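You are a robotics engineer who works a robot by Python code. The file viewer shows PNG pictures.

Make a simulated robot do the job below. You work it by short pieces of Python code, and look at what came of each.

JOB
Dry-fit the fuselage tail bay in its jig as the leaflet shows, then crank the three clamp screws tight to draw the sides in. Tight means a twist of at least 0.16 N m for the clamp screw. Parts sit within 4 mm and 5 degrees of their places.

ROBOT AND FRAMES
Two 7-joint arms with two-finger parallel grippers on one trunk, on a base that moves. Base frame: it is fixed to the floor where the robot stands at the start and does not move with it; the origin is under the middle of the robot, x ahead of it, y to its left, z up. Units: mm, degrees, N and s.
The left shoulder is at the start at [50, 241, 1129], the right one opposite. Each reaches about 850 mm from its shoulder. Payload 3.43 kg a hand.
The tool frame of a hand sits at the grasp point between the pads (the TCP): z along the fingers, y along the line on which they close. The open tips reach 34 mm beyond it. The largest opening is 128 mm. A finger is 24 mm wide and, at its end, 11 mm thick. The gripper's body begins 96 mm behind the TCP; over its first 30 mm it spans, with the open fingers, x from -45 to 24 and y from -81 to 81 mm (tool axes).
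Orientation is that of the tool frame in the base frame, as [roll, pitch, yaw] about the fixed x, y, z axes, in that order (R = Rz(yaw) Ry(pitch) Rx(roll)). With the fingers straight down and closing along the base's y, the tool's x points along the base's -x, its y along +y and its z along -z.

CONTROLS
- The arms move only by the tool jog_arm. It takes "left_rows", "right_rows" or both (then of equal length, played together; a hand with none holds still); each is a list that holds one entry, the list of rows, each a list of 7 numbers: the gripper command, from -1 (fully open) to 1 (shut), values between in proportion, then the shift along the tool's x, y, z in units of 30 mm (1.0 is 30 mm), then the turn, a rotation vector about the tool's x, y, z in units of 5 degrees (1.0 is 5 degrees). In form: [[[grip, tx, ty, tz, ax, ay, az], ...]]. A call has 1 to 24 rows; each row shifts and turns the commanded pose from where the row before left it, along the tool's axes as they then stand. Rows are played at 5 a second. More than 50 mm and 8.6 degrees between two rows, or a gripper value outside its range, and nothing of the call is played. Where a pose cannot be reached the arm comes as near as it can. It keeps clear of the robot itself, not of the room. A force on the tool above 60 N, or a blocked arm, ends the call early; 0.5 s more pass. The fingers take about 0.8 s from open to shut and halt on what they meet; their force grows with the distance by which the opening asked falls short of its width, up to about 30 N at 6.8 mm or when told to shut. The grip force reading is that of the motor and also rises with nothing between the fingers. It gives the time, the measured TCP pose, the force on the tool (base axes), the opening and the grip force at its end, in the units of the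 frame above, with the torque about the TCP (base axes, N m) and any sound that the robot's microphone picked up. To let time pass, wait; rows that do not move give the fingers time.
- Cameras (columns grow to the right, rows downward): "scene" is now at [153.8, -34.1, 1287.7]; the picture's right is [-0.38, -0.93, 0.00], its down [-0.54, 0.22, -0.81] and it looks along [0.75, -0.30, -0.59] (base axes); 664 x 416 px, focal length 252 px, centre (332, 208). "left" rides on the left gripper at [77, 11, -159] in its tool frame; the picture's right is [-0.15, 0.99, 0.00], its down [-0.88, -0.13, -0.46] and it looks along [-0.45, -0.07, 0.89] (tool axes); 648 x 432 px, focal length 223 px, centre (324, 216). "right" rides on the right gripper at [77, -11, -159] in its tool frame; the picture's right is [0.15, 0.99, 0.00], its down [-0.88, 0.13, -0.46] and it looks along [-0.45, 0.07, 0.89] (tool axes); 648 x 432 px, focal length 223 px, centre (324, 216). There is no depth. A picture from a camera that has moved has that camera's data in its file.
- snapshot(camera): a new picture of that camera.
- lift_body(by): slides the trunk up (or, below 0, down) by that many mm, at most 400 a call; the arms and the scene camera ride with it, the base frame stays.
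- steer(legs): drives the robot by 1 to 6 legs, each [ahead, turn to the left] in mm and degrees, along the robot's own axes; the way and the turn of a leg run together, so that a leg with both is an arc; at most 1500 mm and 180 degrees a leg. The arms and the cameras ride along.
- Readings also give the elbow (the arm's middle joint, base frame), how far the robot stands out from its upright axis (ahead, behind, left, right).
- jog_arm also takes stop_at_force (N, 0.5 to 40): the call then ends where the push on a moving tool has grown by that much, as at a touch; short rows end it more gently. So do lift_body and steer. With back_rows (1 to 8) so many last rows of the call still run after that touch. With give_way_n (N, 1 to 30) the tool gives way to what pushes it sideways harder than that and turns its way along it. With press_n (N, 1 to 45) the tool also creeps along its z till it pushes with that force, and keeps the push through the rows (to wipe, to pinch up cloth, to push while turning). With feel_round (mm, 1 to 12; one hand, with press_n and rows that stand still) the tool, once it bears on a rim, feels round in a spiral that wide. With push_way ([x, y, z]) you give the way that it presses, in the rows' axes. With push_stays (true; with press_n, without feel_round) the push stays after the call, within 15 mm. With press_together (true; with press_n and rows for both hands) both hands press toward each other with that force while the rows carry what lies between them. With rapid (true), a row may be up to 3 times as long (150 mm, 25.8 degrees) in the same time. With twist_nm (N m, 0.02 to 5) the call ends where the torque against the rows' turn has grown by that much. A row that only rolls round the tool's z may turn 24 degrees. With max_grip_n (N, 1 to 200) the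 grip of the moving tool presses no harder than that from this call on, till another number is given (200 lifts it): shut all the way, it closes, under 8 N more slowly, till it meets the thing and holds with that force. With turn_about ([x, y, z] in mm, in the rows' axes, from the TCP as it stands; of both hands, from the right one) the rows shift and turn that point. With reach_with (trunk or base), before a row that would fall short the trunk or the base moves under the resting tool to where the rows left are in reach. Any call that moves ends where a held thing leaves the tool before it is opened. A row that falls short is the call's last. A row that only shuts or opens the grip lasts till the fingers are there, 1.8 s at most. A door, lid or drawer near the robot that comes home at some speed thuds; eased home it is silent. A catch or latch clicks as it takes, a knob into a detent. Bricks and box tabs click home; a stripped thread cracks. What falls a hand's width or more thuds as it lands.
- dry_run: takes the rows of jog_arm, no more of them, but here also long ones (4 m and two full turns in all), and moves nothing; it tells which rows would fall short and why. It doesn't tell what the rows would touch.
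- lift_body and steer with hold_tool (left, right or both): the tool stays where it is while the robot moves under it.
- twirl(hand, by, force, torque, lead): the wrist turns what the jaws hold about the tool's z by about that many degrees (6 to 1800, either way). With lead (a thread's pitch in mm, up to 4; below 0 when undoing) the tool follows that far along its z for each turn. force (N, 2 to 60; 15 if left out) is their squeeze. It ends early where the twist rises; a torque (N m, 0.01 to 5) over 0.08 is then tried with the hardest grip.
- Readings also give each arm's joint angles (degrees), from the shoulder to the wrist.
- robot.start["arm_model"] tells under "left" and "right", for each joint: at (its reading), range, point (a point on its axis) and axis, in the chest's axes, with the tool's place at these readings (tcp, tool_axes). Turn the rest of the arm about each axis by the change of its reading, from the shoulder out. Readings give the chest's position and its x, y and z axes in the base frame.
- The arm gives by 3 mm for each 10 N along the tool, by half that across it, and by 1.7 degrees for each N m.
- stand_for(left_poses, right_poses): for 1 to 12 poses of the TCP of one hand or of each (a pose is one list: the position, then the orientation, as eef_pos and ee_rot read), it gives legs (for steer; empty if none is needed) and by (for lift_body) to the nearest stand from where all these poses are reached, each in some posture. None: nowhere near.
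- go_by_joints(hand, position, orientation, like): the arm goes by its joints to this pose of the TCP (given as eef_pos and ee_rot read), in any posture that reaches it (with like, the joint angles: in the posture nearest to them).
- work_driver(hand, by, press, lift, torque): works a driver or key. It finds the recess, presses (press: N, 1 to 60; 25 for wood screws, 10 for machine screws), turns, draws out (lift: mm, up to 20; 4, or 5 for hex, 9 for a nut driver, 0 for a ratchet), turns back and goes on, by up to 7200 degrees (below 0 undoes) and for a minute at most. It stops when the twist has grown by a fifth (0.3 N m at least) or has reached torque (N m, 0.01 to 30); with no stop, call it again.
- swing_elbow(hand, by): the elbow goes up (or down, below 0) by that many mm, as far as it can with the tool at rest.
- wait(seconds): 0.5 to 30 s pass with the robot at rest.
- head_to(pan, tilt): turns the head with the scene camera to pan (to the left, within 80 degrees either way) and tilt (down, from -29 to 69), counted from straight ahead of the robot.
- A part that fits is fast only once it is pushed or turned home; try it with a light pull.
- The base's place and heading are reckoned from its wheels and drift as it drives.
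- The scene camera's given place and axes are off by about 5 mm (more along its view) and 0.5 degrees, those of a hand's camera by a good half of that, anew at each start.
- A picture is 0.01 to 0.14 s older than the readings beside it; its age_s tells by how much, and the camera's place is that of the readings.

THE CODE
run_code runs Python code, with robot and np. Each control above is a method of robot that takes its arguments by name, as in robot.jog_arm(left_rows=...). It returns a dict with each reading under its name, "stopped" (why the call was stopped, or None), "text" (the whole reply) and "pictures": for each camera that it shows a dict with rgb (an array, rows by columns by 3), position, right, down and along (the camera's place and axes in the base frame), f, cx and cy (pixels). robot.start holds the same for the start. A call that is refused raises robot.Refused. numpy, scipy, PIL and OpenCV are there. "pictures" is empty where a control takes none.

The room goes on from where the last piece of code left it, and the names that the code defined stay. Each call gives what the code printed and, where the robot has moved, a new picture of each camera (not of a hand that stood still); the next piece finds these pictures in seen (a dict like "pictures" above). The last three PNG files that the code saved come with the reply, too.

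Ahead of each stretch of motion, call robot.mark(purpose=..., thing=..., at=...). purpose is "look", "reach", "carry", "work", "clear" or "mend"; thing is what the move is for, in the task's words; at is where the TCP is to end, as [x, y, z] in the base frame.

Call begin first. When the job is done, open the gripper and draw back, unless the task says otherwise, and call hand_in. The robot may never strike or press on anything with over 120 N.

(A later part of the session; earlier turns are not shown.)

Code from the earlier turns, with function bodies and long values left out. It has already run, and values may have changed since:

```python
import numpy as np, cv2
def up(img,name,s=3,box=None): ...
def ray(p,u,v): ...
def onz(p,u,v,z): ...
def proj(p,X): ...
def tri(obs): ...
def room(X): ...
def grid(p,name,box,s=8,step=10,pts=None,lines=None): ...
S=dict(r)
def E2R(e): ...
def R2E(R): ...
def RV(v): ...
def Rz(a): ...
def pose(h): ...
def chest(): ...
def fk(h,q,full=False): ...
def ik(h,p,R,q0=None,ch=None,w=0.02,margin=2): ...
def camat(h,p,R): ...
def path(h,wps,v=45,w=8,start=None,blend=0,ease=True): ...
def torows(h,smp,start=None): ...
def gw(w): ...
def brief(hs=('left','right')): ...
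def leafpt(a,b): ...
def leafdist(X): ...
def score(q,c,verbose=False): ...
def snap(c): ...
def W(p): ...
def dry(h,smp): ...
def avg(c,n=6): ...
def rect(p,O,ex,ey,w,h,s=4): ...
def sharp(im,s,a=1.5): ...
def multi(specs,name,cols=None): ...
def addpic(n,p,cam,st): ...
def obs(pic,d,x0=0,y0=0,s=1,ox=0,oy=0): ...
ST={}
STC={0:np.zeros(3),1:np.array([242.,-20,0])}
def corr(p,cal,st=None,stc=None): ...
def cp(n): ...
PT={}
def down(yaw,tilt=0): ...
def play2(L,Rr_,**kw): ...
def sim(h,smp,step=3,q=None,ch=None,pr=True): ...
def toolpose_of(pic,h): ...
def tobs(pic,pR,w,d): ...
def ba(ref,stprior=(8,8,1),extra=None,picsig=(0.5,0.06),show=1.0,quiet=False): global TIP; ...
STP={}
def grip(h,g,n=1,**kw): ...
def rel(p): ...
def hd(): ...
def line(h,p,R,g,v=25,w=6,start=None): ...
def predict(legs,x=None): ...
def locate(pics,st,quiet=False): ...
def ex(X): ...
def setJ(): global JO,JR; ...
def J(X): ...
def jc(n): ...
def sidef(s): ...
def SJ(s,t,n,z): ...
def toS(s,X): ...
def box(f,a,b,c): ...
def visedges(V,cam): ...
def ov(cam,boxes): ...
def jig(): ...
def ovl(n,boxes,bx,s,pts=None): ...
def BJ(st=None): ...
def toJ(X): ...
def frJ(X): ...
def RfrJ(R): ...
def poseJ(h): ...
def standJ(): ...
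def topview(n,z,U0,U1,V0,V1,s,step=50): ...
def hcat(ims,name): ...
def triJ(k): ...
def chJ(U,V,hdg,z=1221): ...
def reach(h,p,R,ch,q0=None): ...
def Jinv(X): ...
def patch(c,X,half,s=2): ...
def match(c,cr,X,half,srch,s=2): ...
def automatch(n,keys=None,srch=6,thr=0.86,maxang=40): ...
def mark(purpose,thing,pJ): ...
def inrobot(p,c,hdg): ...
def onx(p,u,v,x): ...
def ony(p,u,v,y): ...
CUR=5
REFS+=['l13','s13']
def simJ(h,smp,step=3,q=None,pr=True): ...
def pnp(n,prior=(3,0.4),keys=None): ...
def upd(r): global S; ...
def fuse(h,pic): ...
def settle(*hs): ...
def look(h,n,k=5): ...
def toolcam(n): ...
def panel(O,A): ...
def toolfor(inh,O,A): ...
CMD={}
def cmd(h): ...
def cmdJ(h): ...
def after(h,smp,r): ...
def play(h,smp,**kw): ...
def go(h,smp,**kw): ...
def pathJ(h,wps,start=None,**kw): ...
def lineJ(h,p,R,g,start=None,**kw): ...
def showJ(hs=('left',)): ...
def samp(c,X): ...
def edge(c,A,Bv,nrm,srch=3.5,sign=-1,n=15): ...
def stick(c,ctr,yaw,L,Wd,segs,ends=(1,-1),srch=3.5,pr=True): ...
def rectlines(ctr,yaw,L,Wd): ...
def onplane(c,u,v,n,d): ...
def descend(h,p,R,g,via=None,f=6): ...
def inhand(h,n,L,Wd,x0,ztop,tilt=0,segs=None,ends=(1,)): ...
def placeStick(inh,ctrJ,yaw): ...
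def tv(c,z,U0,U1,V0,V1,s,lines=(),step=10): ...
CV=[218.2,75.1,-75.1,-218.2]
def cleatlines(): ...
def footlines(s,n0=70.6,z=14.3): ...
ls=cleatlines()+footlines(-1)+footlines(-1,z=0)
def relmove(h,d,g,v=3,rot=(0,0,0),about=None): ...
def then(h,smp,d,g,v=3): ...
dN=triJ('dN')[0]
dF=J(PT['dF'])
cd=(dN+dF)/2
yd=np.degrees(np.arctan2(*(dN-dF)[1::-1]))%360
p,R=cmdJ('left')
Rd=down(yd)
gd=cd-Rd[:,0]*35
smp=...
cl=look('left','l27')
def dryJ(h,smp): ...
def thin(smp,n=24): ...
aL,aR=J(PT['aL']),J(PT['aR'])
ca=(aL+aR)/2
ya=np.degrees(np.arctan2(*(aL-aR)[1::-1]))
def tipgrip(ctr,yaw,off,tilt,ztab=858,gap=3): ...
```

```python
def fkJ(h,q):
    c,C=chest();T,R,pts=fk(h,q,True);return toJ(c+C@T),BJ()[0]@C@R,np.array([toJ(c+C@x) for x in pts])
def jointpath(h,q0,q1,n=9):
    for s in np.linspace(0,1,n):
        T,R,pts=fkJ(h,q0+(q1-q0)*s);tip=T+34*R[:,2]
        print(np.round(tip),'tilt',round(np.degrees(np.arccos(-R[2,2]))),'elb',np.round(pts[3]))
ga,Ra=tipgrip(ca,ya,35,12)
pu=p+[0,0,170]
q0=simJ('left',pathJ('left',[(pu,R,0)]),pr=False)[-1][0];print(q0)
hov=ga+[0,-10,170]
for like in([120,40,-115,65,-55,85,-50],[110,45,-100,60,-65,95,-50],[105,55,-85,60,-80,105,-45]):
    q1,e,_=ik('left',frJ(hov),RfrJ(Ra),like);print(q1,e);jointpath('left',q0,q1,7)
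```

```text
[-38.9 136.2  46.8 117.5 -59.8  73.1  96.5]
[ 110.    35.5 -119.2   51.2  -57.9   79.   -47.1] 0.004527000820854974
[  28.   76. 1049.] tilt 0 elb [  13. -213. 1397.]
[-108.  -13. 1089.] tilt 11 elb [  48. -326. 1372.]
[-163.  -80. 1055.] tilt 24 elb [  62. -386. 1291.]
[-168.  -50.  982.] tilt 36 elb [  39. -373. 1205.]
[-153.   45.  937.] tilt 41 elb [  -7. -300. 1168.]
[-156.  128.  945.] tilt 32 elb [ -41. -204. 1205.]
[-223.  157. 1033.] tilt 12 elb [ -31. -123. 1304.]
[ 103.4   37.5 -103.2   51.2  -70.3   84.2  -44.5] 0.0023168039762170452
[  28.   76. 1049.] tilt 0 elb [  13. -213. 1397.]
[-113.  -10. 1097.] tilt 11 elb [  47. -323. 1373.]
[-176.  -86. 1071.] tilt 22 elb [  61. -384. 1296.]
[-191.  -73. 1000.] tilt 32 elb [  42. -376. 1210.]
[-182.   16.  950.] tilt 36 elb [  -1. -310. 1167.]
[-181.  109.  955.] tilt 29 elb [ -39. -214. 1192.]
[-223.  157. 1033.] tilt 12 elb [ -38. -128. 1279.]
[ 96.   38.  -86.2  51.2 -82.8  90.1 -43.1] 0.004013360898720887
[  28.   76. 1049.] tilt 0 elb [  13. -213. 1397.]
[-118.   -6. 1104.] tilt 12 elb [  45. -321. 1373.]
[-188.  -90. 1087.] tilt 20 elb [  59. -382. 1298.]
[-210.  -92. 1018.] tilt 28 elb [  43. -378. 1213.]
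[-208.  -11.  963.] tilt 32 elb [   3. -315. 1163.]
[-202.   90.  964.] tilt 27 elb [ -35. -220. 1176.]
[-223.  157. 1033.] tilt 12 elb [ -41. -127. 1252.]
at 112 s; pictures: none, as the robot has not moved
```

```python
res=[]
for mid in([30,0,1085],[30,-50,1085],[20,-100,1085],[30,-50,1150],[50,-20,1120],[10,-150,1080],[0,-100,1160]):
  for tl in(0,15):
    s_=pathJ('left',[(p+[0,-5,130],R,0),(mid,down(170,tl),0),(ga+[20,-35,180],down(ya+15,12),0),(ga+[0,0,100],Ra,0),(ga,Ra,0)],blend=.8,v=48,w=8.3,ease=False)
    t=dryJ('left',thin(s_));print(mid,tl,len(s_),t[:110])
```

```text
[30, 0, 1085] 0 18 left hand would fall short: row 16, 17, 18 (row 16: joint 1, 2 at its end (1 is at the shoulder); short by 22.
[30, 0, 1085] 15 18 left hand would fall short: row 16, 17, 18 (row 16: joint 1, 2 at its end (1 is at the shoulder); short by 22.
[30, -50, 1085] 0 19 left hand would fall short: row 17, 18, 19 (row 17: joint 1, 2 at its end (1 is at the shoulder); short by 24.
[30, -50, 1085] 15 19 left hand would fall short: row 17, 18, 19 (row 17: joint 1, 2 at its end (1 is at the shoulder); short by 24.
[20, -100, 1085] 0 20 left hand would fall short: row 18, 19, 20 (row 18: joint 1, 2 at its end (1 is at the shoulder); short by 23.
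[20, -100, 1085] 15 20 left hand would fall short: row 7, 18, 19, 20 (row 7: joint 4 at its end (1 is at the shoulder); short by 11.0
[30, -50, 1150] 0 19 left hand would fall short: row 17, 18, 19 (row 17: joint 1, 2 at its end (1 is at the shoulder); short by 20.
[30, -50, 1150] 15 19 left hand would fall short: row 17, 18, 19 (row 17: joint 1, 2 at its end (1 is at the shoulder); short by 21.
[50, -20, 1120] 0 19 left hand would fall short: row 17, 18, 19 (row 17: joint 1, 2 at its end (1 is at the shoulder); short by 23.
[50, -20, 1120] 15 18 left hand would fall short: row 16, 17, 18 (row 16: joint 1, 2 at its end (1 is at the shoulder); short by 20.
[10, -150, 1080] 0 21 every row is in reach
[10, -150, 1080] 15 21 left hand would fall short: row 7, 18, 19, 20, 21 (row 7: joint 4 at its end (1 is at the shoulder); short by 
[0, -100, 1160] 0 20 left hand would fall short: row 18, 19, 20 (row 18: joint 1, 2 at its end (1 is at the shoulder); short by 20.
[0, -100, 1160] 15 20 left hand would fall short: row 18, 19, 20 (row 18: joint 1, 2 at its end (1 is at the shoulder); short by 21.
at 112 s; pictures: scene
```

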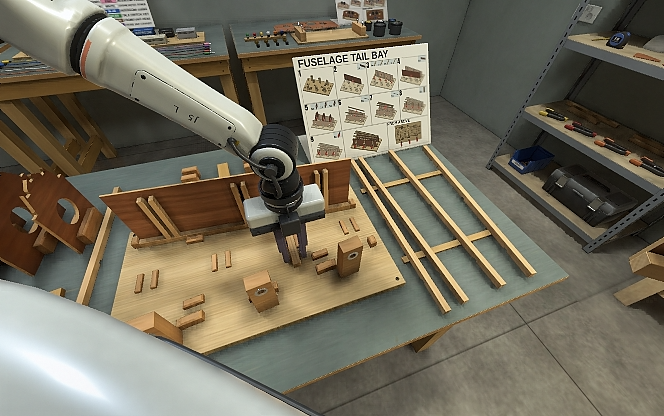

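```python
def gojoints(h,pJ,RJ,like=None):
    kw=dict(like=[float(x) for x in like]) if like is not None else {}
    r=upd(robot.go_by_joints(hand=h,position=[float(x) for x in frJ(pJ)],orientation=[float(x) for x in R2E(RfrJ(RJ))],**kw))
    after(h,[(frJ(pJ),RfrJ(RJ),0)],r);return r
ga,Ra=tipgrip(ca,ya,35,12);mark("reach","cross piece",ga)
go('left',pathJ('left',[(p+[0,0,120],R,gw(32)),(p+[-25,5,225],down(172),gw(32))],blend=1));showJ()
try:
    gojoints('left',ga+[0,-15,225],Ra,[112,38,-110,50,-63,88,-47]);showJ()
except robot.Refused as e: print('refused',e)
```

```text
dev left [ 1.22  0.73 -0.67] [ 0.36 -0.14  0.02]
t 114.2 stopped: 
  left J [   4.1   82.2 1137. ] [179.6   0.1 172. ] F [ 0.6 -0.8  0.4] T [0.05, 0.0, 0.04] w 31.8 0.0 q [-36, 136, 49, 109, -55, 81, 82] elb [  18. -221. 1407.]
 dev left [-0.55  0.85  0.57] [-0.11 -0.05  0.12]
t 119.5 stopped: 
  left J [-224.6  146.2 1122.2] [179.9 -11.9  82.2] F [-0.4  0.   0.5] T [0.01, -0.01, 0.0] w 31.8 0.1 q [110, 35, -106, 47, -66, 90, -46] elb [ -32. -122. 1305.]
at 119 s; pictures: scene, left
```

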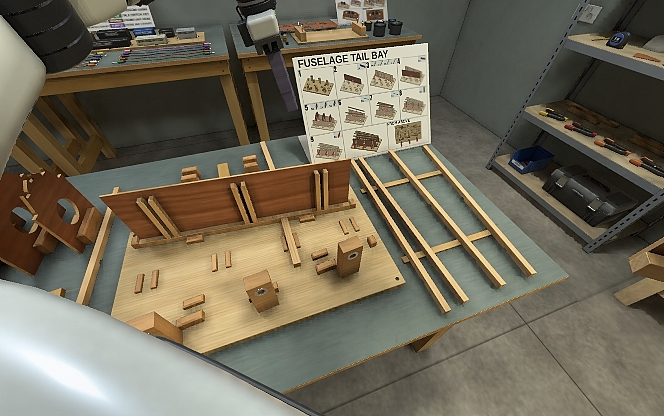

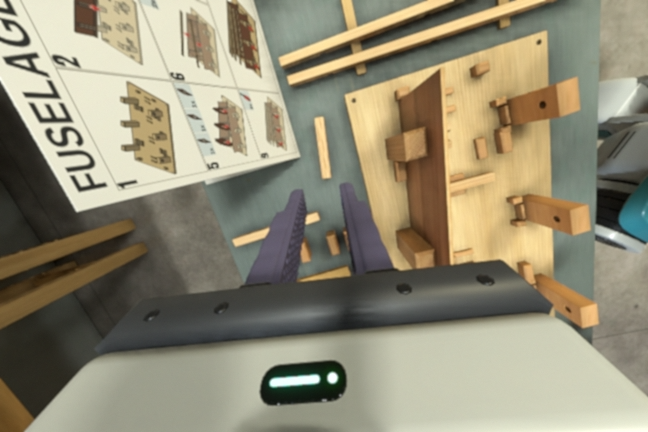

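```python
cl=look('left','l28');ctr,yw=stick(cl,ca,ya,105.6,16,[(-40,-10),(10,40)],srch=5)
ga,Ra=tipgrip(ctr,yw,35,12)
a=ga+[0,-3,35]
go('left',pathJ('left',[(a,Ra,gw(32))],v=35));showJ()
cl=look('left','l29');ctr,yw=stick(cl,ctr,yw,105.6,16,[(-15,10),(15,42)],ends=(1,),srch=5)
if np.linalg.norm(ctr-ca)<6:
    ga,Ra=tipgrip(ctr,yw,35,12)
    play('left',lineJ('left',ga+[0,0,7],Ra,gw(32),v=14)+lineJ('left',ga,Ra,gw(32),v=4,start=(ga+[0,0,7],Ra)));showJ()
    grip('left',1.0);showJ();look('left','l30');p,R=poseJ('left')
    ha=inhand('left','l30',105.6,16,(ctr-p)@Rz(yw)[:,0],874-p[2],tilt=12,segs=[(-10,10),(15,42)]);print(ha[0],R2E(ha[1]))
```

```text
stick [-217.8  204.   874. ] 81.93 widths [16.2 16.5] grad [22.9 23.6] ends [ 0.  23.8  0.  24.5]
 dev left [0.84 3.14 0.43] [-0.12  0.14 -0.32]
t 121.4 stopped: 
  left J [-222.9  162.5  932.1] [-179.9  -11.9   81.6] F [-0.2  0.4  0. ] T [0.0, -0.01, 0.01] w 31.8 0.0 q [91, 35, -108, 50, -69, 69, -47] elb [ -40. -113. 1224.]
stick [-217.3  204.6  874. ] 81.74 widths [16. 16.] grad [36.1 39.8] ends [ 0.  40.5]
 dev left [ 0.99  0.55 -0.88] [-0.12  0.14 -0.09]
t 122.6 stopped: 
  left J [-222.4  163.5  895.8] [-179.9  -11.9   81.6] F [-0.6 -1.1  0.2] T [0.02, 0.0, 0.02] w 31.8 0.1 q [87, 34, -108, 47, -69, 66, -49] elb [ -37. -108. 1204.]
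t 123.4 stopped: 
  left J [-223.7  163.8  895.7] [-179.9  -11.8   81.6] F [0.6 0.1 0.7] T [0.01, 0.02, -0.01] w 14.8 29.4 q [87, 34, -108, 47, -69, 66, -49] elb [ -37. -108. 1204.]
stick [ 40.7   0.7 -21.7] -0.1 widths [16. 16.] grad [43.7 45.7] ends [ 0.  47.9]
[35.3 -0.7 29.7] [180.  -12.    0.1]
at 123 s; pictures: scene, left
```

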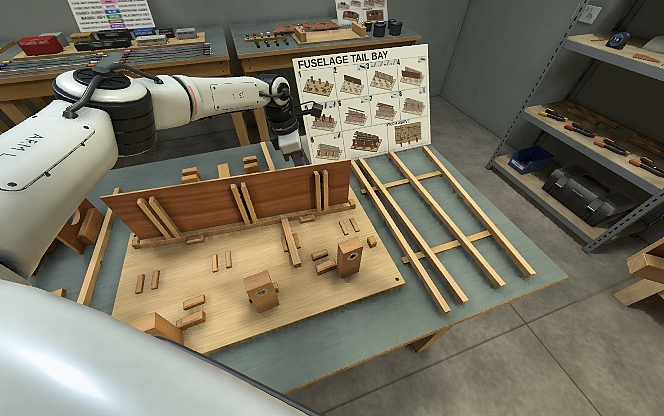

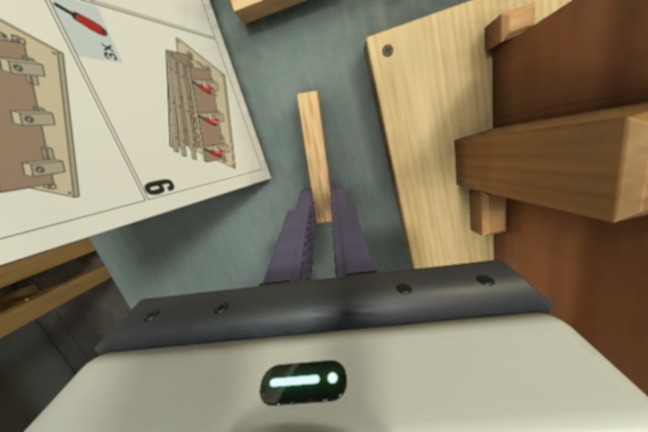

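```python
pT,RT=placeStick(ha,[-5.5,218.2,892+13],180);mark("carry","cross piece",pT-[0,0,13])
p,R=cmdJ('left')
smp=pathJ('left',[(p+[5,-5,195],R,1),(pT+[0,-5,170],down(172,12),1),(pT+[1,0,50],RT,1),(pT,RT,1)],v=38,w=7.5,blend=1.2)
print(len(smp));go('left',smp);showJ()
cl=look('left','l31');p,R=poseJ('left');print(p+R@ha[0],R2E(R@ha[1]))
hcat([tv(cl,881,-90,30,50,270,6,ls)],'a.png')
```

```text
23
 dev left [-0.75 -1.47 -1.32] [ 0.09 -0.14  0.02]
t 128.5 stopped: 
  left J [ 34.4 217.5 925.4] [ 179.9  -11.9 -179.9] F [ 0.1 -0.5  0. ] T [-0.02, -0.02, -0.04] w 14.8 29.9 q [110, 16, -128, 99, -85, 62, 119] elb [   4.  -25. 1316.]
[ -6.2 216.8 903.6] [  -0.1    0.1 -180. ]
at 128 s; pictures: scene, left, a.png
```

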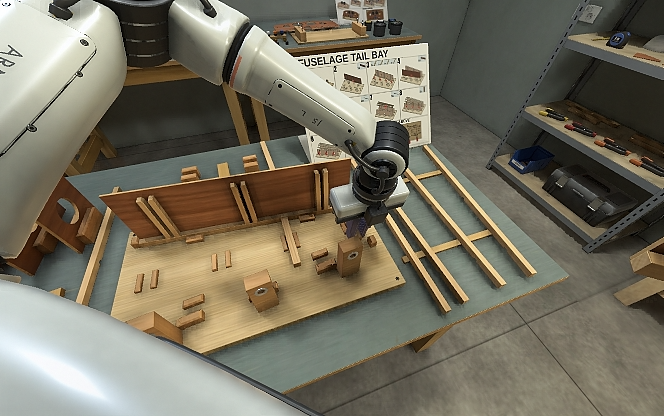

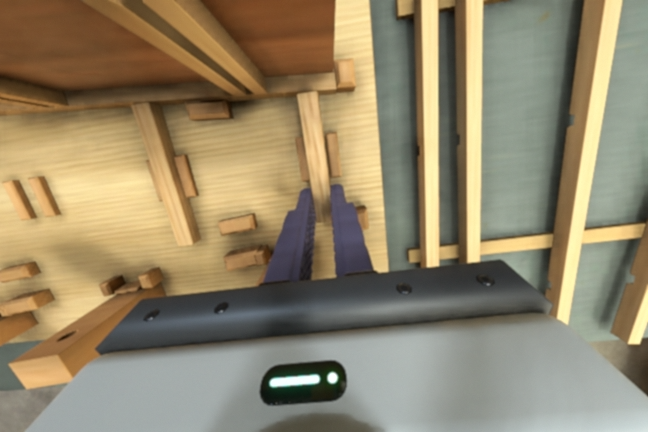

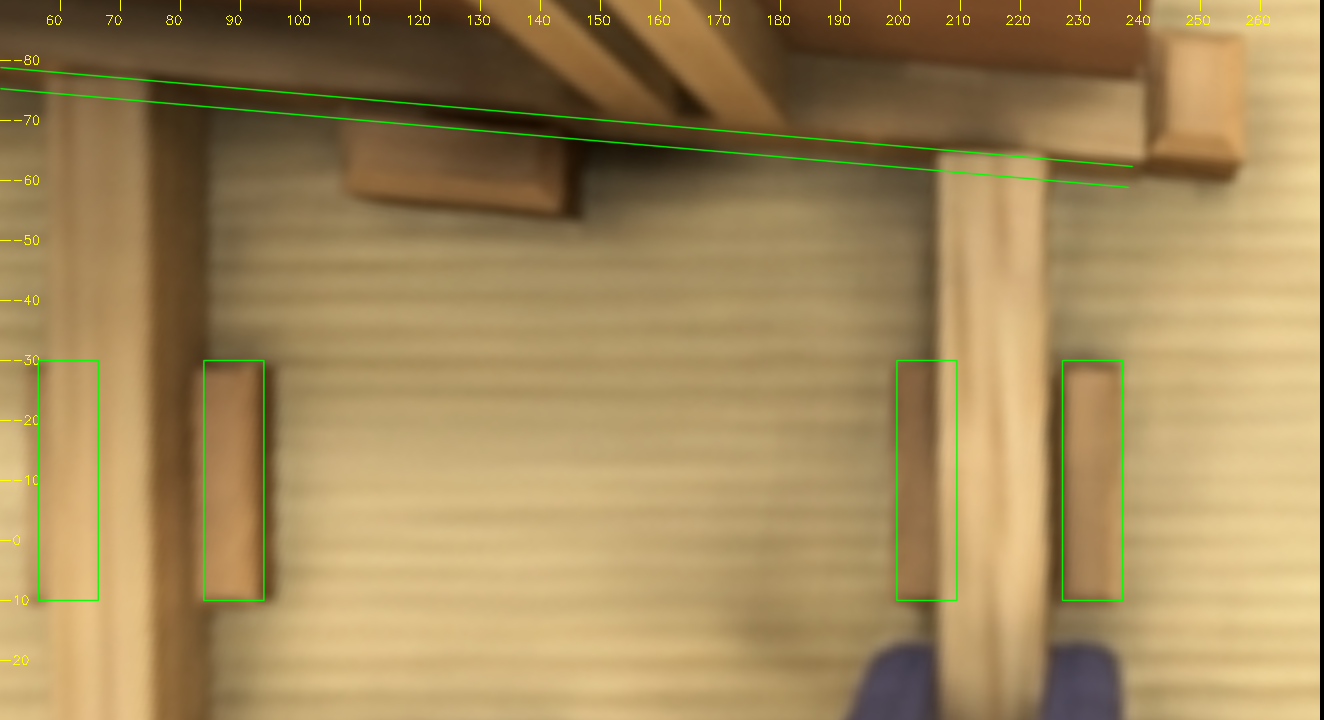

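```python
smp=then('left',relmove('left',[-2.1,1.1,-3.5],1,v=3),[0,0,-11],1,v=2.5)
play('left',smp,stop_at_force=3);showJ()
p,R=poseJ('left');top=p+R@ha[0];print(top)
if top[2]<894:
    mark("clear","cross piece",p+[10,0,170]);grip('left',gw(25))
cl=look('left','l32')
hcat([tv(cl,888,-90,40,170,270,6,ls)],'a.png')
```

```text
t 130.2 stopped: stopped in row 6 (left hand): the force on the tool changed 
  left J [ 33.  219.  919.8] [ 179.9  -11.8 -179.9] F [-0.5 -1.1 -0.8] T [-0.0, -0.03, 0.01] w 14.8 30.0 q [109, 15, -128, 98, -86, 62, 119] elb [   4.  -22. 1312.]
[ -7.6 218.3 898. ]
at 130 s; pictures: scene, left, a.png
```

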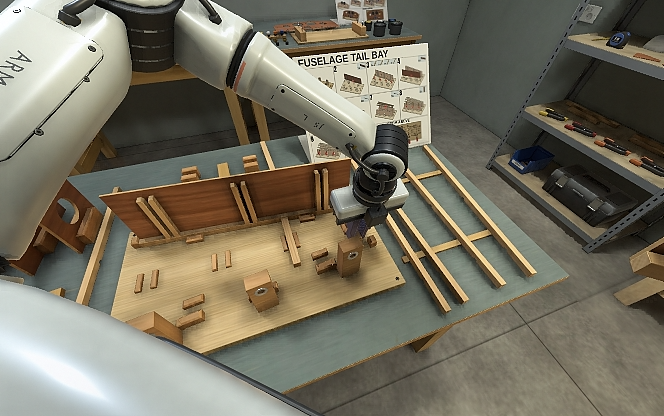

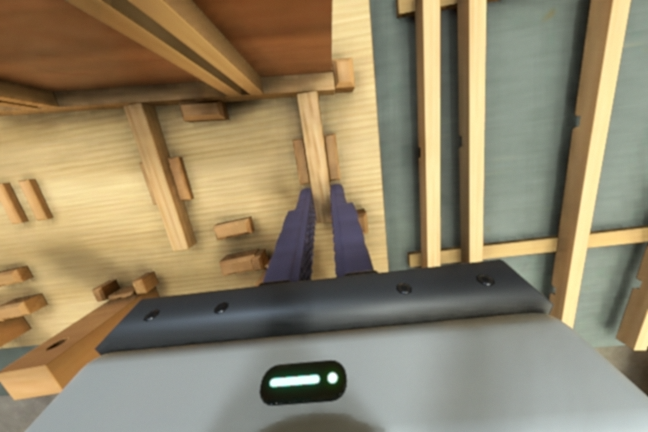

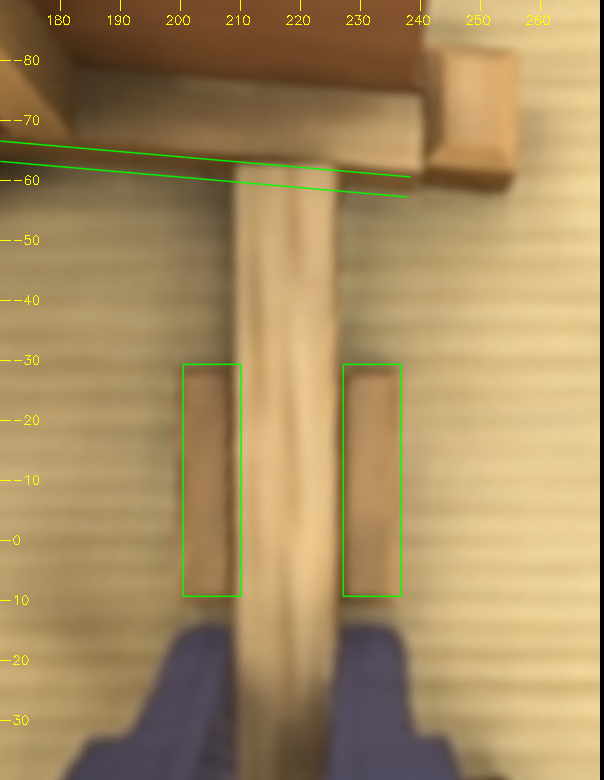

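```python
play('left',relmove('left',[0,-0.3,-8],1,v=2),stop_at_force=7);showJ()
p,R=poseJ('left');top=p+R@ha[0];print(top)
```

```text
dev left [-0.25  0.37  1.84] [0.07 0.16 0.03]
t 131.4 stopped: 
  left J [ 32.7 219.1 913.7] [ 179.9  -11.9 -179.8] F [-1.  -1.6  4.6] T [-0.1, -0.0, 0.04] w 14.8 29.9 q [109, 15, -128, 98, -86, 61, 119] elb [   2.  -20. 1310.]
[ -7.9 218.3 892. ]
at 131 s; pictures: scene, left
```

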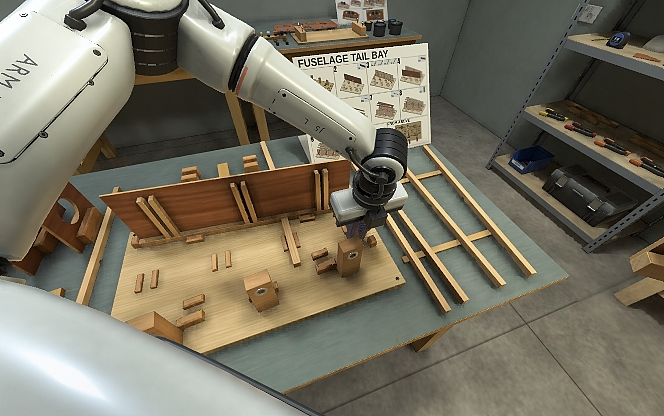

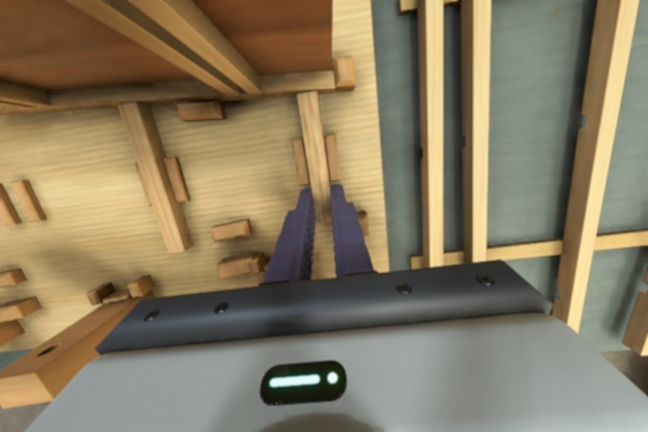

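```python
mark("clear","cross piece",p+[10,0,170]);grip('left',gw(24));p,R=cmdJ('left')
cb=np.array([-352.2,79.7,874]);gb,Rb=tipgrip(cb,182.8,42,15);mark("reach","cross piece",gb)
smp=pathJ('left',[(p+[8,0,175],R,gw(24)),(gb+[10,5,190],Rb,gw(32)),(gb+[0,0,38],Rb,gw(32))],v=40,blend=1.2)
print(len(smp));ok=go('left',smp);showJ()
if ok:
    cl=look('left','l33');ctr,yw=stick(cl,cb,182.8,181.7,16,[(-20,10),(40,75)],ends=(1,),srch=5)
```

```text
19
 dev left [ 3.36 -0.76  0.35] [0.12 0.08 0.06]
t 136.9 stopped: 
  left J [-298.1   81.4  935.2] [ 179.9  -15.1 -177.1] F [0.6 0.6 0.1] T [0.0, -0.01, 0.0] w 31.8 0.1 q [99, 38, -124, 54, -80, 63, 59] elb [ -41. -130. 1250.]
stick [-351.1   80.3  874. ] 182.71 widths [16.2 16.3] grad [42.7 48.7] ends [ 0. 48.]
at 137 s; pictures: scene, left
```

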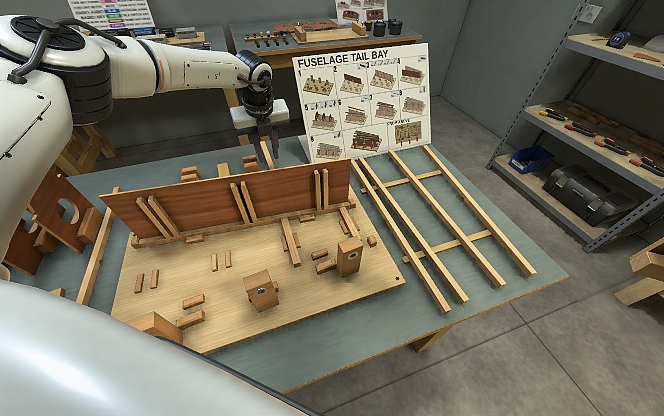

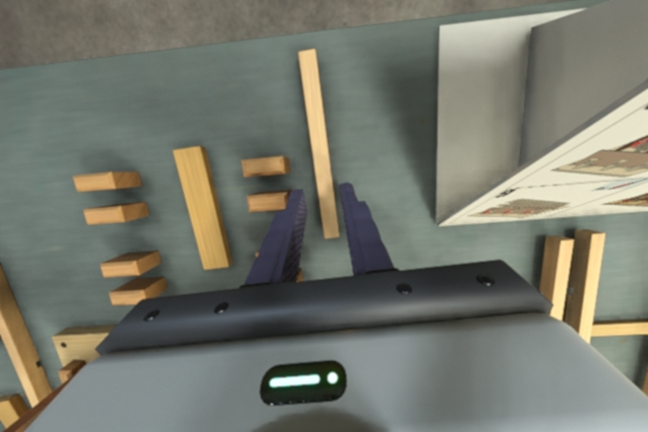

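```python
gb,Rb=tipgrip(ctr,yw,42,15)
play('left',lineJ('left',gb+[0,0,7],Rb,gw(32),v=14)+lineJ('left',gb,Rb,gw(32),v=4,start=(gb+[0,0,7],Rb)));showJ()
grip('left',1.0);showJ();look('left','l34');p,R=poseJ('left')
hb=inhand('left','l34',181.7,16,(ctr-p)@Rz(yw)[:,0],874-p[2],tilt=15,segs=[(-15,10),(40,75)]);print(hb[0],R2E(hb[1]))
for H in(158,164,170):
    st=chJ(461.5,-13,H,1222);print(H)
    for h,n,p_,R_ in (('left','bpl',[42,-218,915],down(180,15)),('left','d',[38,-455,895],down(188)),('left','dhov',[38,-455,1010],down(188)),('left','Fc',[-205,-538,1030],down(180,20)),('left','Fchov',[-205,-538,1200],down(180,20)),('left','Fa_pl',[0,170,1045],down(180,20)),('left','Fa_plh',[0,170,1200],down(180,20)),('left','Fb_pl',[0,-170,1200],down(180,20)),
       ('right','A',[77,-30,1020],down(95)),('right','Ah',[77,-30,1150],down(95)),('right','S3',[0,556,905],down(175,15)),('right','Spl',[35,10,1080],down(270,15)),('right','Lpl',[66,10,1045],down(275,15))):
        q,e,pts=reach(h,np.array(p_,float),R_,st);print('  ',h,n,round(e,1),np.round(q).astype(int),end=';')
    print()
```

```text
dev left [ 0.3   0.86 -1.28] [0.08 0.   0.27]
t 138.2 stopped: 
  left J [-300.1   83.5  895.5] [ 179.9  -15.  -177. ] F [-0.3 -0.5  0.1] T [0.01, -0.03, 0.04] w 31.8 0.1 q [93, 36, -123, 49, -80, 60, 58] elb [ -44. -118. 1227.]
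t 139.0 stopped: 
  left J [-300.2   82.8  895.2] [ 179.9  -15.1 -177.1] F [ 0.5 -0.4 -0.3] T [-0.01, -0.02, -0.03] w 15.0 29.7 q [93, 36, -123, 49, -80, 60, 58] elb [ -44. -118. 1227.]
stick [ 49.7   0.6 -21.6] -0.19 widths [16.1 16.2] grad [51.5 56.6] ends [ 0.  56.3]
[42.4 -0.6 33.8] [179.9 -15.    0.2]
158
   left bpl 0.9 [  49   89  -69  142 -122   75   80];   left d 0.0 [  99  115 -112  110  -99   78   26];   left dhov 0.0 [109 117 -96 112 -94 103  26];   left Fc 0.0 [ 127   85 -126   58  -86   73   -6];   left Fchov 0.0 [ 148   69 -137   40  -80   90  -13];   left Fa_pl 0.0 [ 140  -14 -143   90  -44   48   88];   left Fa_plh 0.0 [ 147   -5 -131   78  -42   72   78];   left Fb_pl 0.0 [ 160   65 -125  125  -71   95   73];   right A 0.0 [ 92 -15 -86  77 -89  94 156];   right Ah 0.0 [123 -16 -95  68 -55  89 146];   right S3 0.0 [  73   41  -74   57 -103   72   -3];   right Spl 0.0 [ 93  -3 -77  77 -82  90 -31];   right Lpl 0.0 [ 88   0 -79  86 -85  88 -31];
164
   left bpl 0.0 [ 111   76 -132  138 -119   69   84];   left d 0.0 [ 105  105 -119  108  -98   78   29];   left dhov 0.0 [ 115  106 -104  110  -93  101   28];   left Fc 0.0 [ 123   72 -136   53  -71   65   -8];   left Fchov 0.0 [ 135   58 -135   33  -68   86  -16];   left Fa_pl 0.0 [ 136  -18 -138   83  -46   51   86];   left Fa_plh 0.0 [ 144  -11 -127   71  -42   73   75];   left Fb_pl 0.0 [ 163   53 -135  120  -66   82   68];   right A 0.0 [ 91  -8 -85  83 -89  95 161];   right Ah 0.0 [125  -9 -99  75 -53  86 149];   right S3 0.0 [  68   52  -70   66 -103   72    1];   right Spl 0.0 [ 92   5 -77  84 -83  90 -26];   right Lpl 0.0 [ 88   7 -78  92 -85  88 -26];
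170
   left bpl 0.0 [ 109   64 -130  133 -116   66   84];   left d 0.0 [ 112   93 -128  105  -95   75   30];   left dhov 0.0 [ 121   95 -115  107  -91   97   30];   left Fc 0.0 [ 114   60 -133   46  -62   63  -11];   left Fchov 0.1 [ 121   44 -128   15  -61   88  -22];   left Fa_pl 0.0 [ 132  -21 -132   76  -50   55   84];   left Fa_plh 0.0 [ 141  -17 -124   63  -42   75   72];   left Fb_pl 0.0 [ 161   42 -136  116  -61   73   63];   right A 0.0 [ 90  -1 -84  90 -90  96 166];   right Ah 0.0 [ 127   -3 -102   82  -52   84  153];   right S3 0.0 [  51   59  -46   73 -111   78    1];   right Spl 0.0 [ 91  12 -76  91 -83  90 -21];   right Lpl 0.0 [ 86  15 -77  98 -86  89 -21];
at 139 s; pictures: scene, left
```

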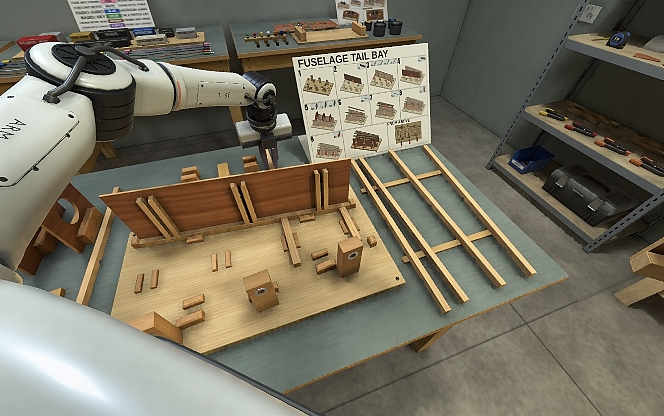

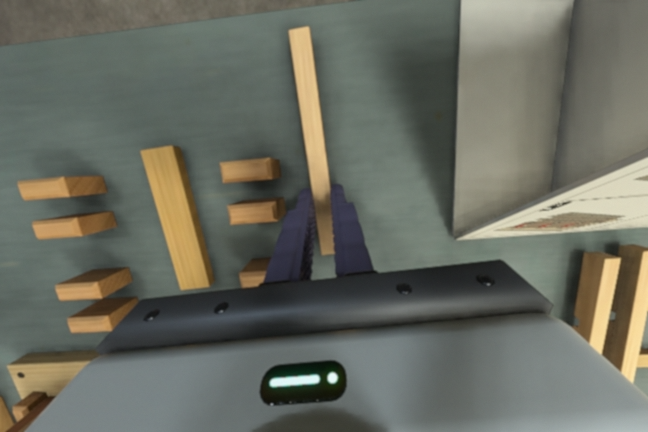

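```python
pT,RT=placeStick(hb,[-5.5,-218.2,892+13],180);mark("carry","cross piece",pT-[0,0,13])
p,R=cmdJ('left')
go('left',pathJ('left',[(p+[15,0,200],R,1),([-15,-5,1092],down(156,15),1)],v=38,blend=1.2));showJ()
def newstance(n,prior=(60,60,4)):
    global CUR
    STC[n]=STC[3].copy();ST[n]=ST[CUR].copy();STP[n]=prior;CUR=n;CMD.clear()
upd(robot.steer(legs=[[0,26]]));newstance(6);showJ(('left','right'));print(standJ())
upd(robot.head_to(pan=14,tilt=52))
cl=look('left','l35');cs=look('scene','s35')
```

```text
dev left [-0.59 -2.21  0.08] [0.28 0.01 0.19]
t 142.3 stopped: 
  left J [ -15.6   -7.2 1092.1] [179.7 -15.1 156.3] F [-0.4  0.2  0.5] T [-0.01, 0.01, -0.01] w 15.0 30.0 q [137, 74, -119, 134, -84, 89, 74] elb [  17. -331. 1294.]
t 144.1 stopped: 
  left J [  27.9 -212.9 1092.3] [-179.8  -15.  -178.7] F [ 0.6 -0.2  0. ] T [0.05, -0.03, -0.01] w 15.0 30.5 q [137, 73, -119, 133, -84, 90, 74] elb [ 193. -490. 1297.]
  right J [ 250.4  493.6 1313.9] [ 179.9    0.1 -105.9] F [ 0.1  0.4 -1.5] T [0.06, -0.03, 0.01] w 3.8 29.6 q [4, 139, 10, 85, -40, 104, -85] elb [ 530.  425. 1461.]
(array([ 461. ,  -13.3, 1224.4]), np.float64(164.34097740513232))
at 145 s; pictures: scene, right, left
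```

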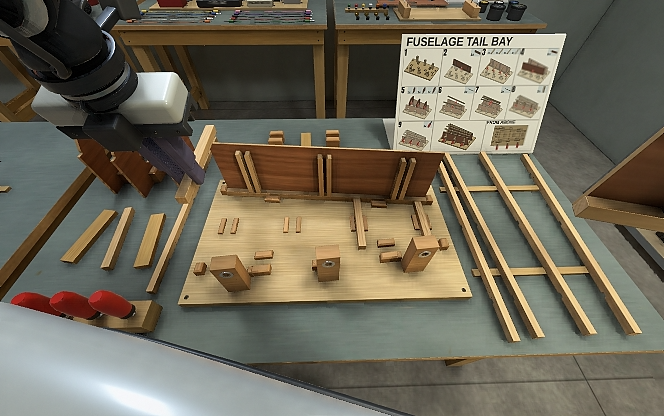

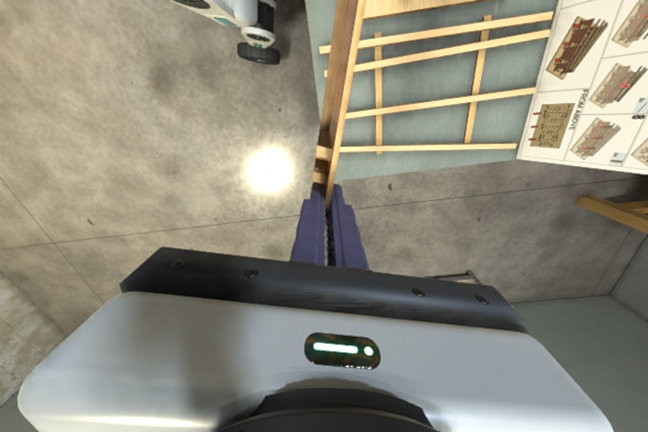

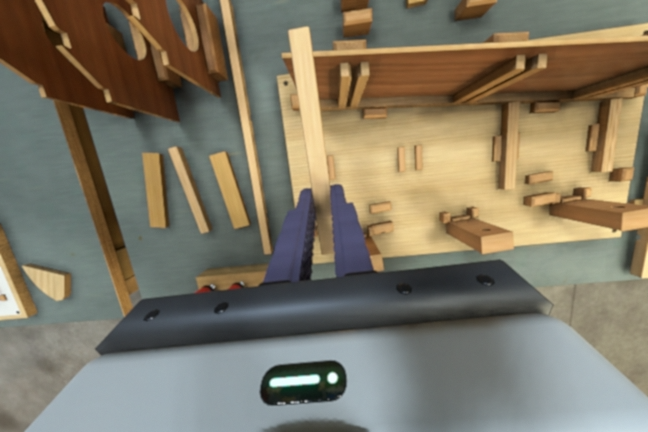

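```python
GOOD=['hNL','hNR','hFL','hFR','bt1','bt2','dF','k1N','k1F','k2N','k2F','L2N','L2F']
REFS+=['l16','l17']
o=automatch('l35',GOOD,srch=7);print({k:np.round(v,1).tolist() for k,v in o.items()})
o=automatch('s35',GOOD+['c3a','c3b','c4a','c4b','pf1','pf2','pf3'],srch=7,maxang=25);print({k:np.round(v,1).tolist() for k,v in o.items()})
locate(['s35'],6);locate(['l35'],6);print(ST[5])
CMD.clear()
smp=pathJ('left',[(pT+[4,0,120],RT,1),(pT+[2,0,40],RT,1),(pT,RT,1)],v=30,blend=1)
go('left',smp);showJ()
cl=look('left','l36');p,R=poseJ('left');print(p+R@hb[0],R2E(R@hb[1]))
hcat([tv(cl,881,-125,30,-280,-50,6,ls)],'a.png')
```

```text
{'hNR': [0.3, -0.1], 'dF': [0.4, 0.8], 'k2N': [0.1, 0.6], 'k2F': [-0.1, 0.5], 'L2F': [-1.3, 0.4]}
{'hFL': [-1.0, -1.8], 'hFR': [-0.8, -2.0], 'k1N': [-0.8, -2.2], 'k2N': [-0.8, -1.7], 'c3a': [-0.2, -2.0], 'c3b': [-0.0, -1.4], 'c4a': [-1.3, -1.9], 'c4b': [-0.9, -1.3], 'pf2': [-0.6, -2.7], 'pf3': [-1.1, -1.8]}
stance 6 [36.14, 16.77, 3.53] rms px 0.17
stance 6 [35.39, 13.6, 3.43] rms px 0.25
[35.  14.8  3.5]
 dev left [-0.32  0.8   1.89] [-0.18 -0.02  0.17]
t 147.2 stopped: 
  left J [  43.8 -216.6  928.5] [-179.8  -15.  -179.7] F [ 0.3 -0.   0.2] T [0.02, -0.04, 0.01] w 15.0 30.6 q [106, 76, -124, 138, -117, 73, 83] elb [ 180. -497. 1238.]
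[  -5.8 -217.6  906.9] [   0.2    0.  -179.8]
at 147 s; pictures: scene, left, a.png
```

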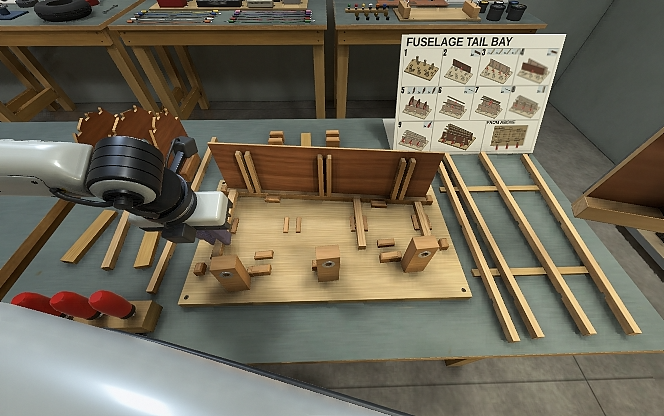

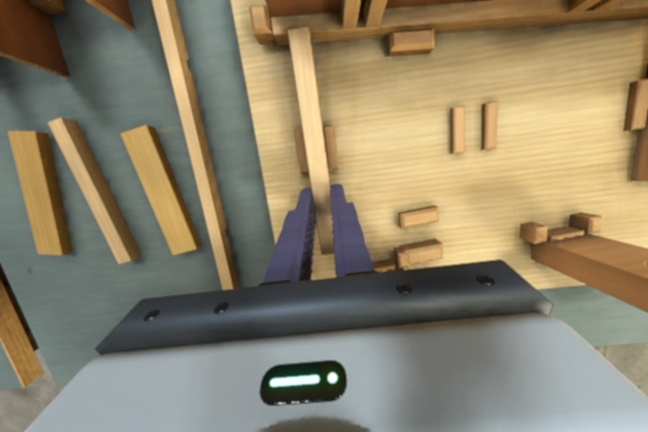

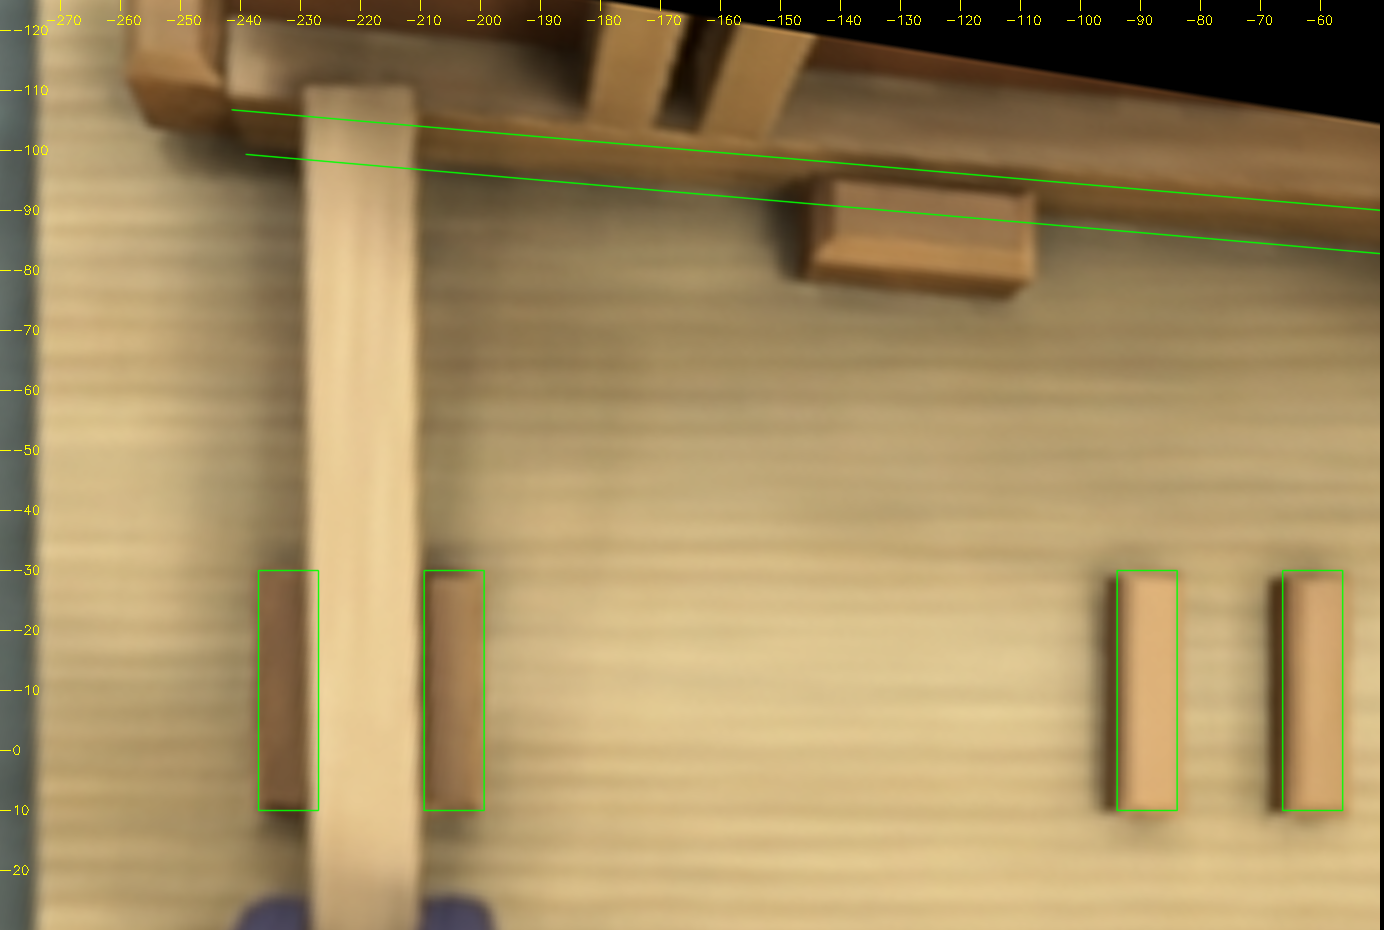

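```python
smp=then('left',relmove('left',[-2.7,-.5,-5],1,v=3),[0,0,-11],1,v=2.5)
play('left',smp,stop_at_force=6);showJ()
p,R=poseJ('left');top=p+R@hb[0];print(top)
if top[2]<894:
    mark("clear","cross piece",p+[10,0,120]);grip('left',gw(24));look('left','l37');p,R=cmdJ('left')
    gd,Rd=tipgrip(cd,yd,36,10);mark("reach","cross piece",gd)
    smp=pathJ('left',[(p+[5,-3,75],R,gw(24)),(gd+[0,40,110],Rd,gw(32)),(gd+[0,0,38],Rd,gw(32))],blend=1.2,v=36)
    ok=go('left',smp);showJ()
    if ok:
        cl=look('left','l38');ctr,yw=stick(cl,cd,yd,156.4,16,[(-15,15),(35,65)],ends=(1,),srch=5)
```

```text
t 149.4 stopped: stopped in row 7 (left hand): the force on the tool changed 
  left J [  40.8 -218.4  914.7] [-180.   -15.1 -180. ] F [0.3 1.6 0.7] T [0.06, 0.04, -0.13] w 15.0 30.4 q [104, 76, -125, 137, -120, 70, 83] elb [ 182. -494. 1233.]
[  -8.9 -219.   893.1]
 dev left [ 2.38  2.21 -1.93] [ 0.12 -0.34 -0.05]
t 152.9 stopped: 
  left J [  47.2 -451.7  932.5] [ 179.9   -9.6 -172.1] F [0.9 0.1 0. ] T [-0.01, 0.04, -0.01] w 31.8 0.1 q [113, 116, -116, 119, -106, 82, 30] elb [ 372. -539. 1166.]
stick [   3.1 -460.9  874. ] 188.69 widths [16.  16.2] grad [32.7 40.1] ends [ 0.  41.9]
at 153 s; pictures: scene, left
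```

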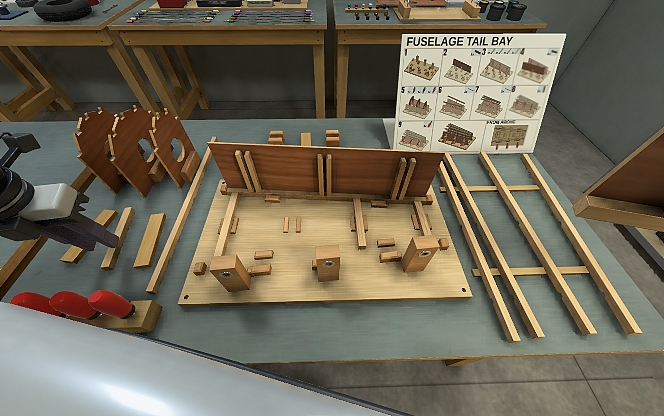

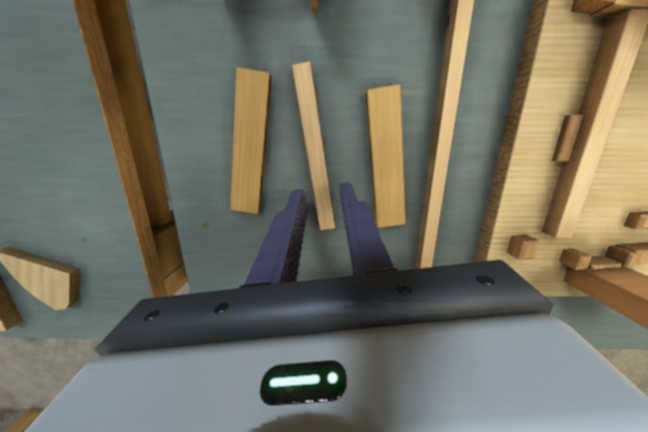

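```python
gd,Rd=tipgrip(ctr,yw,36,10)
play('left',lineJ('left',gd+[0,0,7],Rd,gw(32),v=14)+lineJ('left',gd,Rd,gw(32),v=4,start=(gd+[0,0,7],Rd)));showJ()
grip('left',1.0);look('left','l39');p,R=poseJ('left');print(S['left_width'])
hd_=inhand('left','l39',156.4,16,(ctr-p)@Rz(yw)[:,0],874-p[2],tilt=10,segs=[(-10,15),(35,65)])
pT,RT=placeStick(hd_,[-5.5,-75.1,892+13],180);mark("carry","cross piece",pT-[0,0,13])
p,R=cmdJ('left')
smp=pathJ('left',[(p+[-3,5,130],R,1),(pT+[5,-30,100],RT,1),(pT+[2,0,40],RT,1),(pT,RT,1)],v=38,blend=1.2)
ok=go('left',smp);showJ()
if ok:
    cl=look('left','l40');p,R=poseJ('left');print(p+R@hd_[0],R2E(R@hd_[1]))
    ls=cleatlines()+footlines(-1,71.3,16)+footlines(-1,71.3,0)
    hcat([tv(cl,881,-115,30,-150,10,6,ls)],'a.png')
```

```text
dev left [ 1.44  0.13 -0.22] [0.1  0.23 0.2 ]
t 154.3 stopped: 
  left J [  46.  -454.4  896.3] [ 179.9  -10.2 -171.1] F [-0.5 -0.6  2.4] T [-0.04, -0.03, 0.04] w 31.8 0.1 q [114, 116, -125, 117, -110, 75, 31] elb [ 373. -539. 1166.]
14.7
stick [ 43.2   1.  -22.2] 0.36 widths [15.9 16. ] grad [38.2 47.2] ends [ 0.  48.1]
 dev left [ 1.32  0.27 -3.2 ] [-0.09 -0.16  0.14]
t 159.3 stopped: 
  left J [ 39.  -74.1 924. ] [-179.9   -9.8  179.8] F [-0.7  0.6  0.2] T [0.01, 0.0, 0.01] w 14.7 29.8 q [99, 43, -114, 124, -105, 73, 100] elb [  64. -356. 1257.]
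[ -4.1 -75.  901.7] [   0.1    0.2 -179.9]
at 159 s; pictures: scene, left, a.png
```

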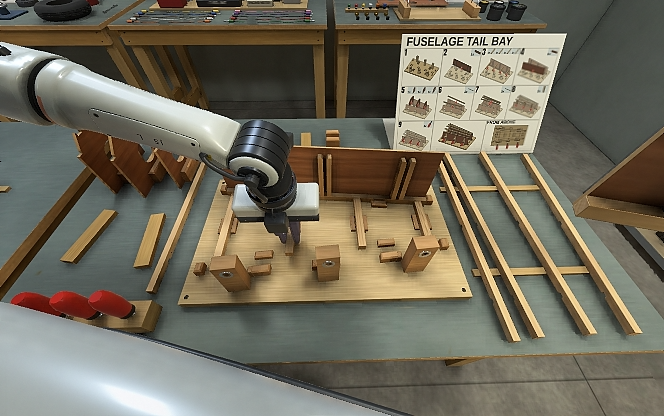

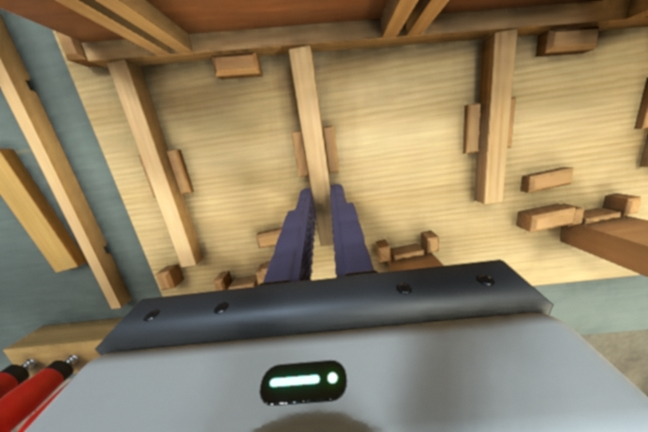

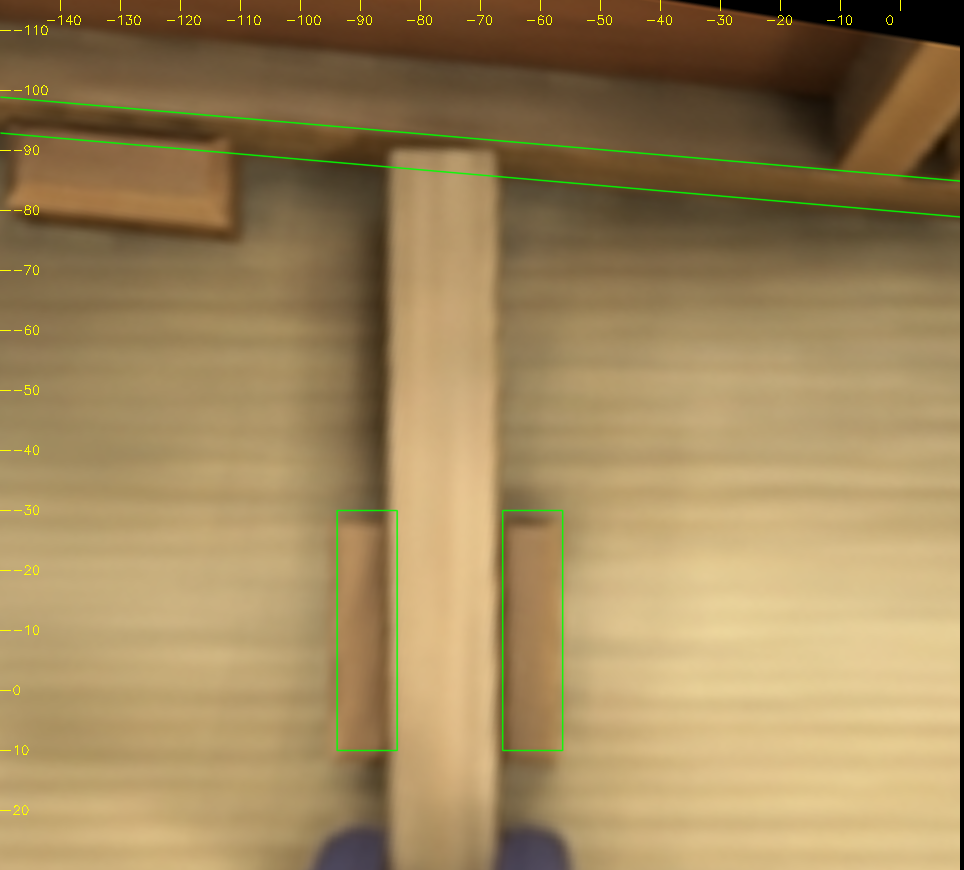

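```python
smp=then('left',relmove('left',[-3.7,-.3,-2],1,v=2.5),[0,0,-9],1,v=2.5)
play('left',smp,stop_at_force=6);showJ()
p,R=poseJ('left');top=p+R@hd_[0];print(top)
if top[2]<894:
    mark("clear","cross piece",p+[10,0,170]);grip('left',gw(25));cl=look('left','l41');p,R=cmdJ('left')
    wait_=np.array([-175,-379,1115.]);mark("reach","former",wait_)
    smp=pathJ('left',[(p+[5,0,170],R,gw(25)),(wait_+[60,60,10],down(180,17),gw(30)),(wait_,down(180,20),gw(30))],blend=1.5,v=42)
    ok=go('left',smp);showJ()
    cl=look('left','l42');cs=look('scene','s42')
    hcat([tv(cs,892,-130,130,-270,270,3.2,[l for v,L in zip(CV,(105.6,130,156.4,181.7)) for l in rectlines([-10,v,892],0,L,16)],50)],'a.png')
```

```text
dev left [-2.42 -0.54 -0.12] [-0.04 -0.05  0.05]
t 161.0 stopped: 
  left J [ 32.  -75.1 915. ] [-179.9   -9.9  179.7] F [ 0.6 -0.3  0.4] T [0.02, -0.05, -0.08] w 14.7 29.5 q [98, 43, -115, 123, -106, 72, 99] elb [  67. -358. 1250.]
[-11.1 -76.  892.7]
 dev left [-0.1  -4.58 -0.67] [ 0.2  -0.14 -0.32]
t 165.3 stopped: 
  left J [-175.1 -383.6 1114.3] [179.8 -19.9 179.8] F [-0.2 -0.2 -0.4] T [0.03, 0.05, 0.02] w 29.9 0.1 q [116, 74, -104, 84, -92, 84, 24] elb [ 178. -490. 1270.]
at 165 s; pictures: scene, left, a.png
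```

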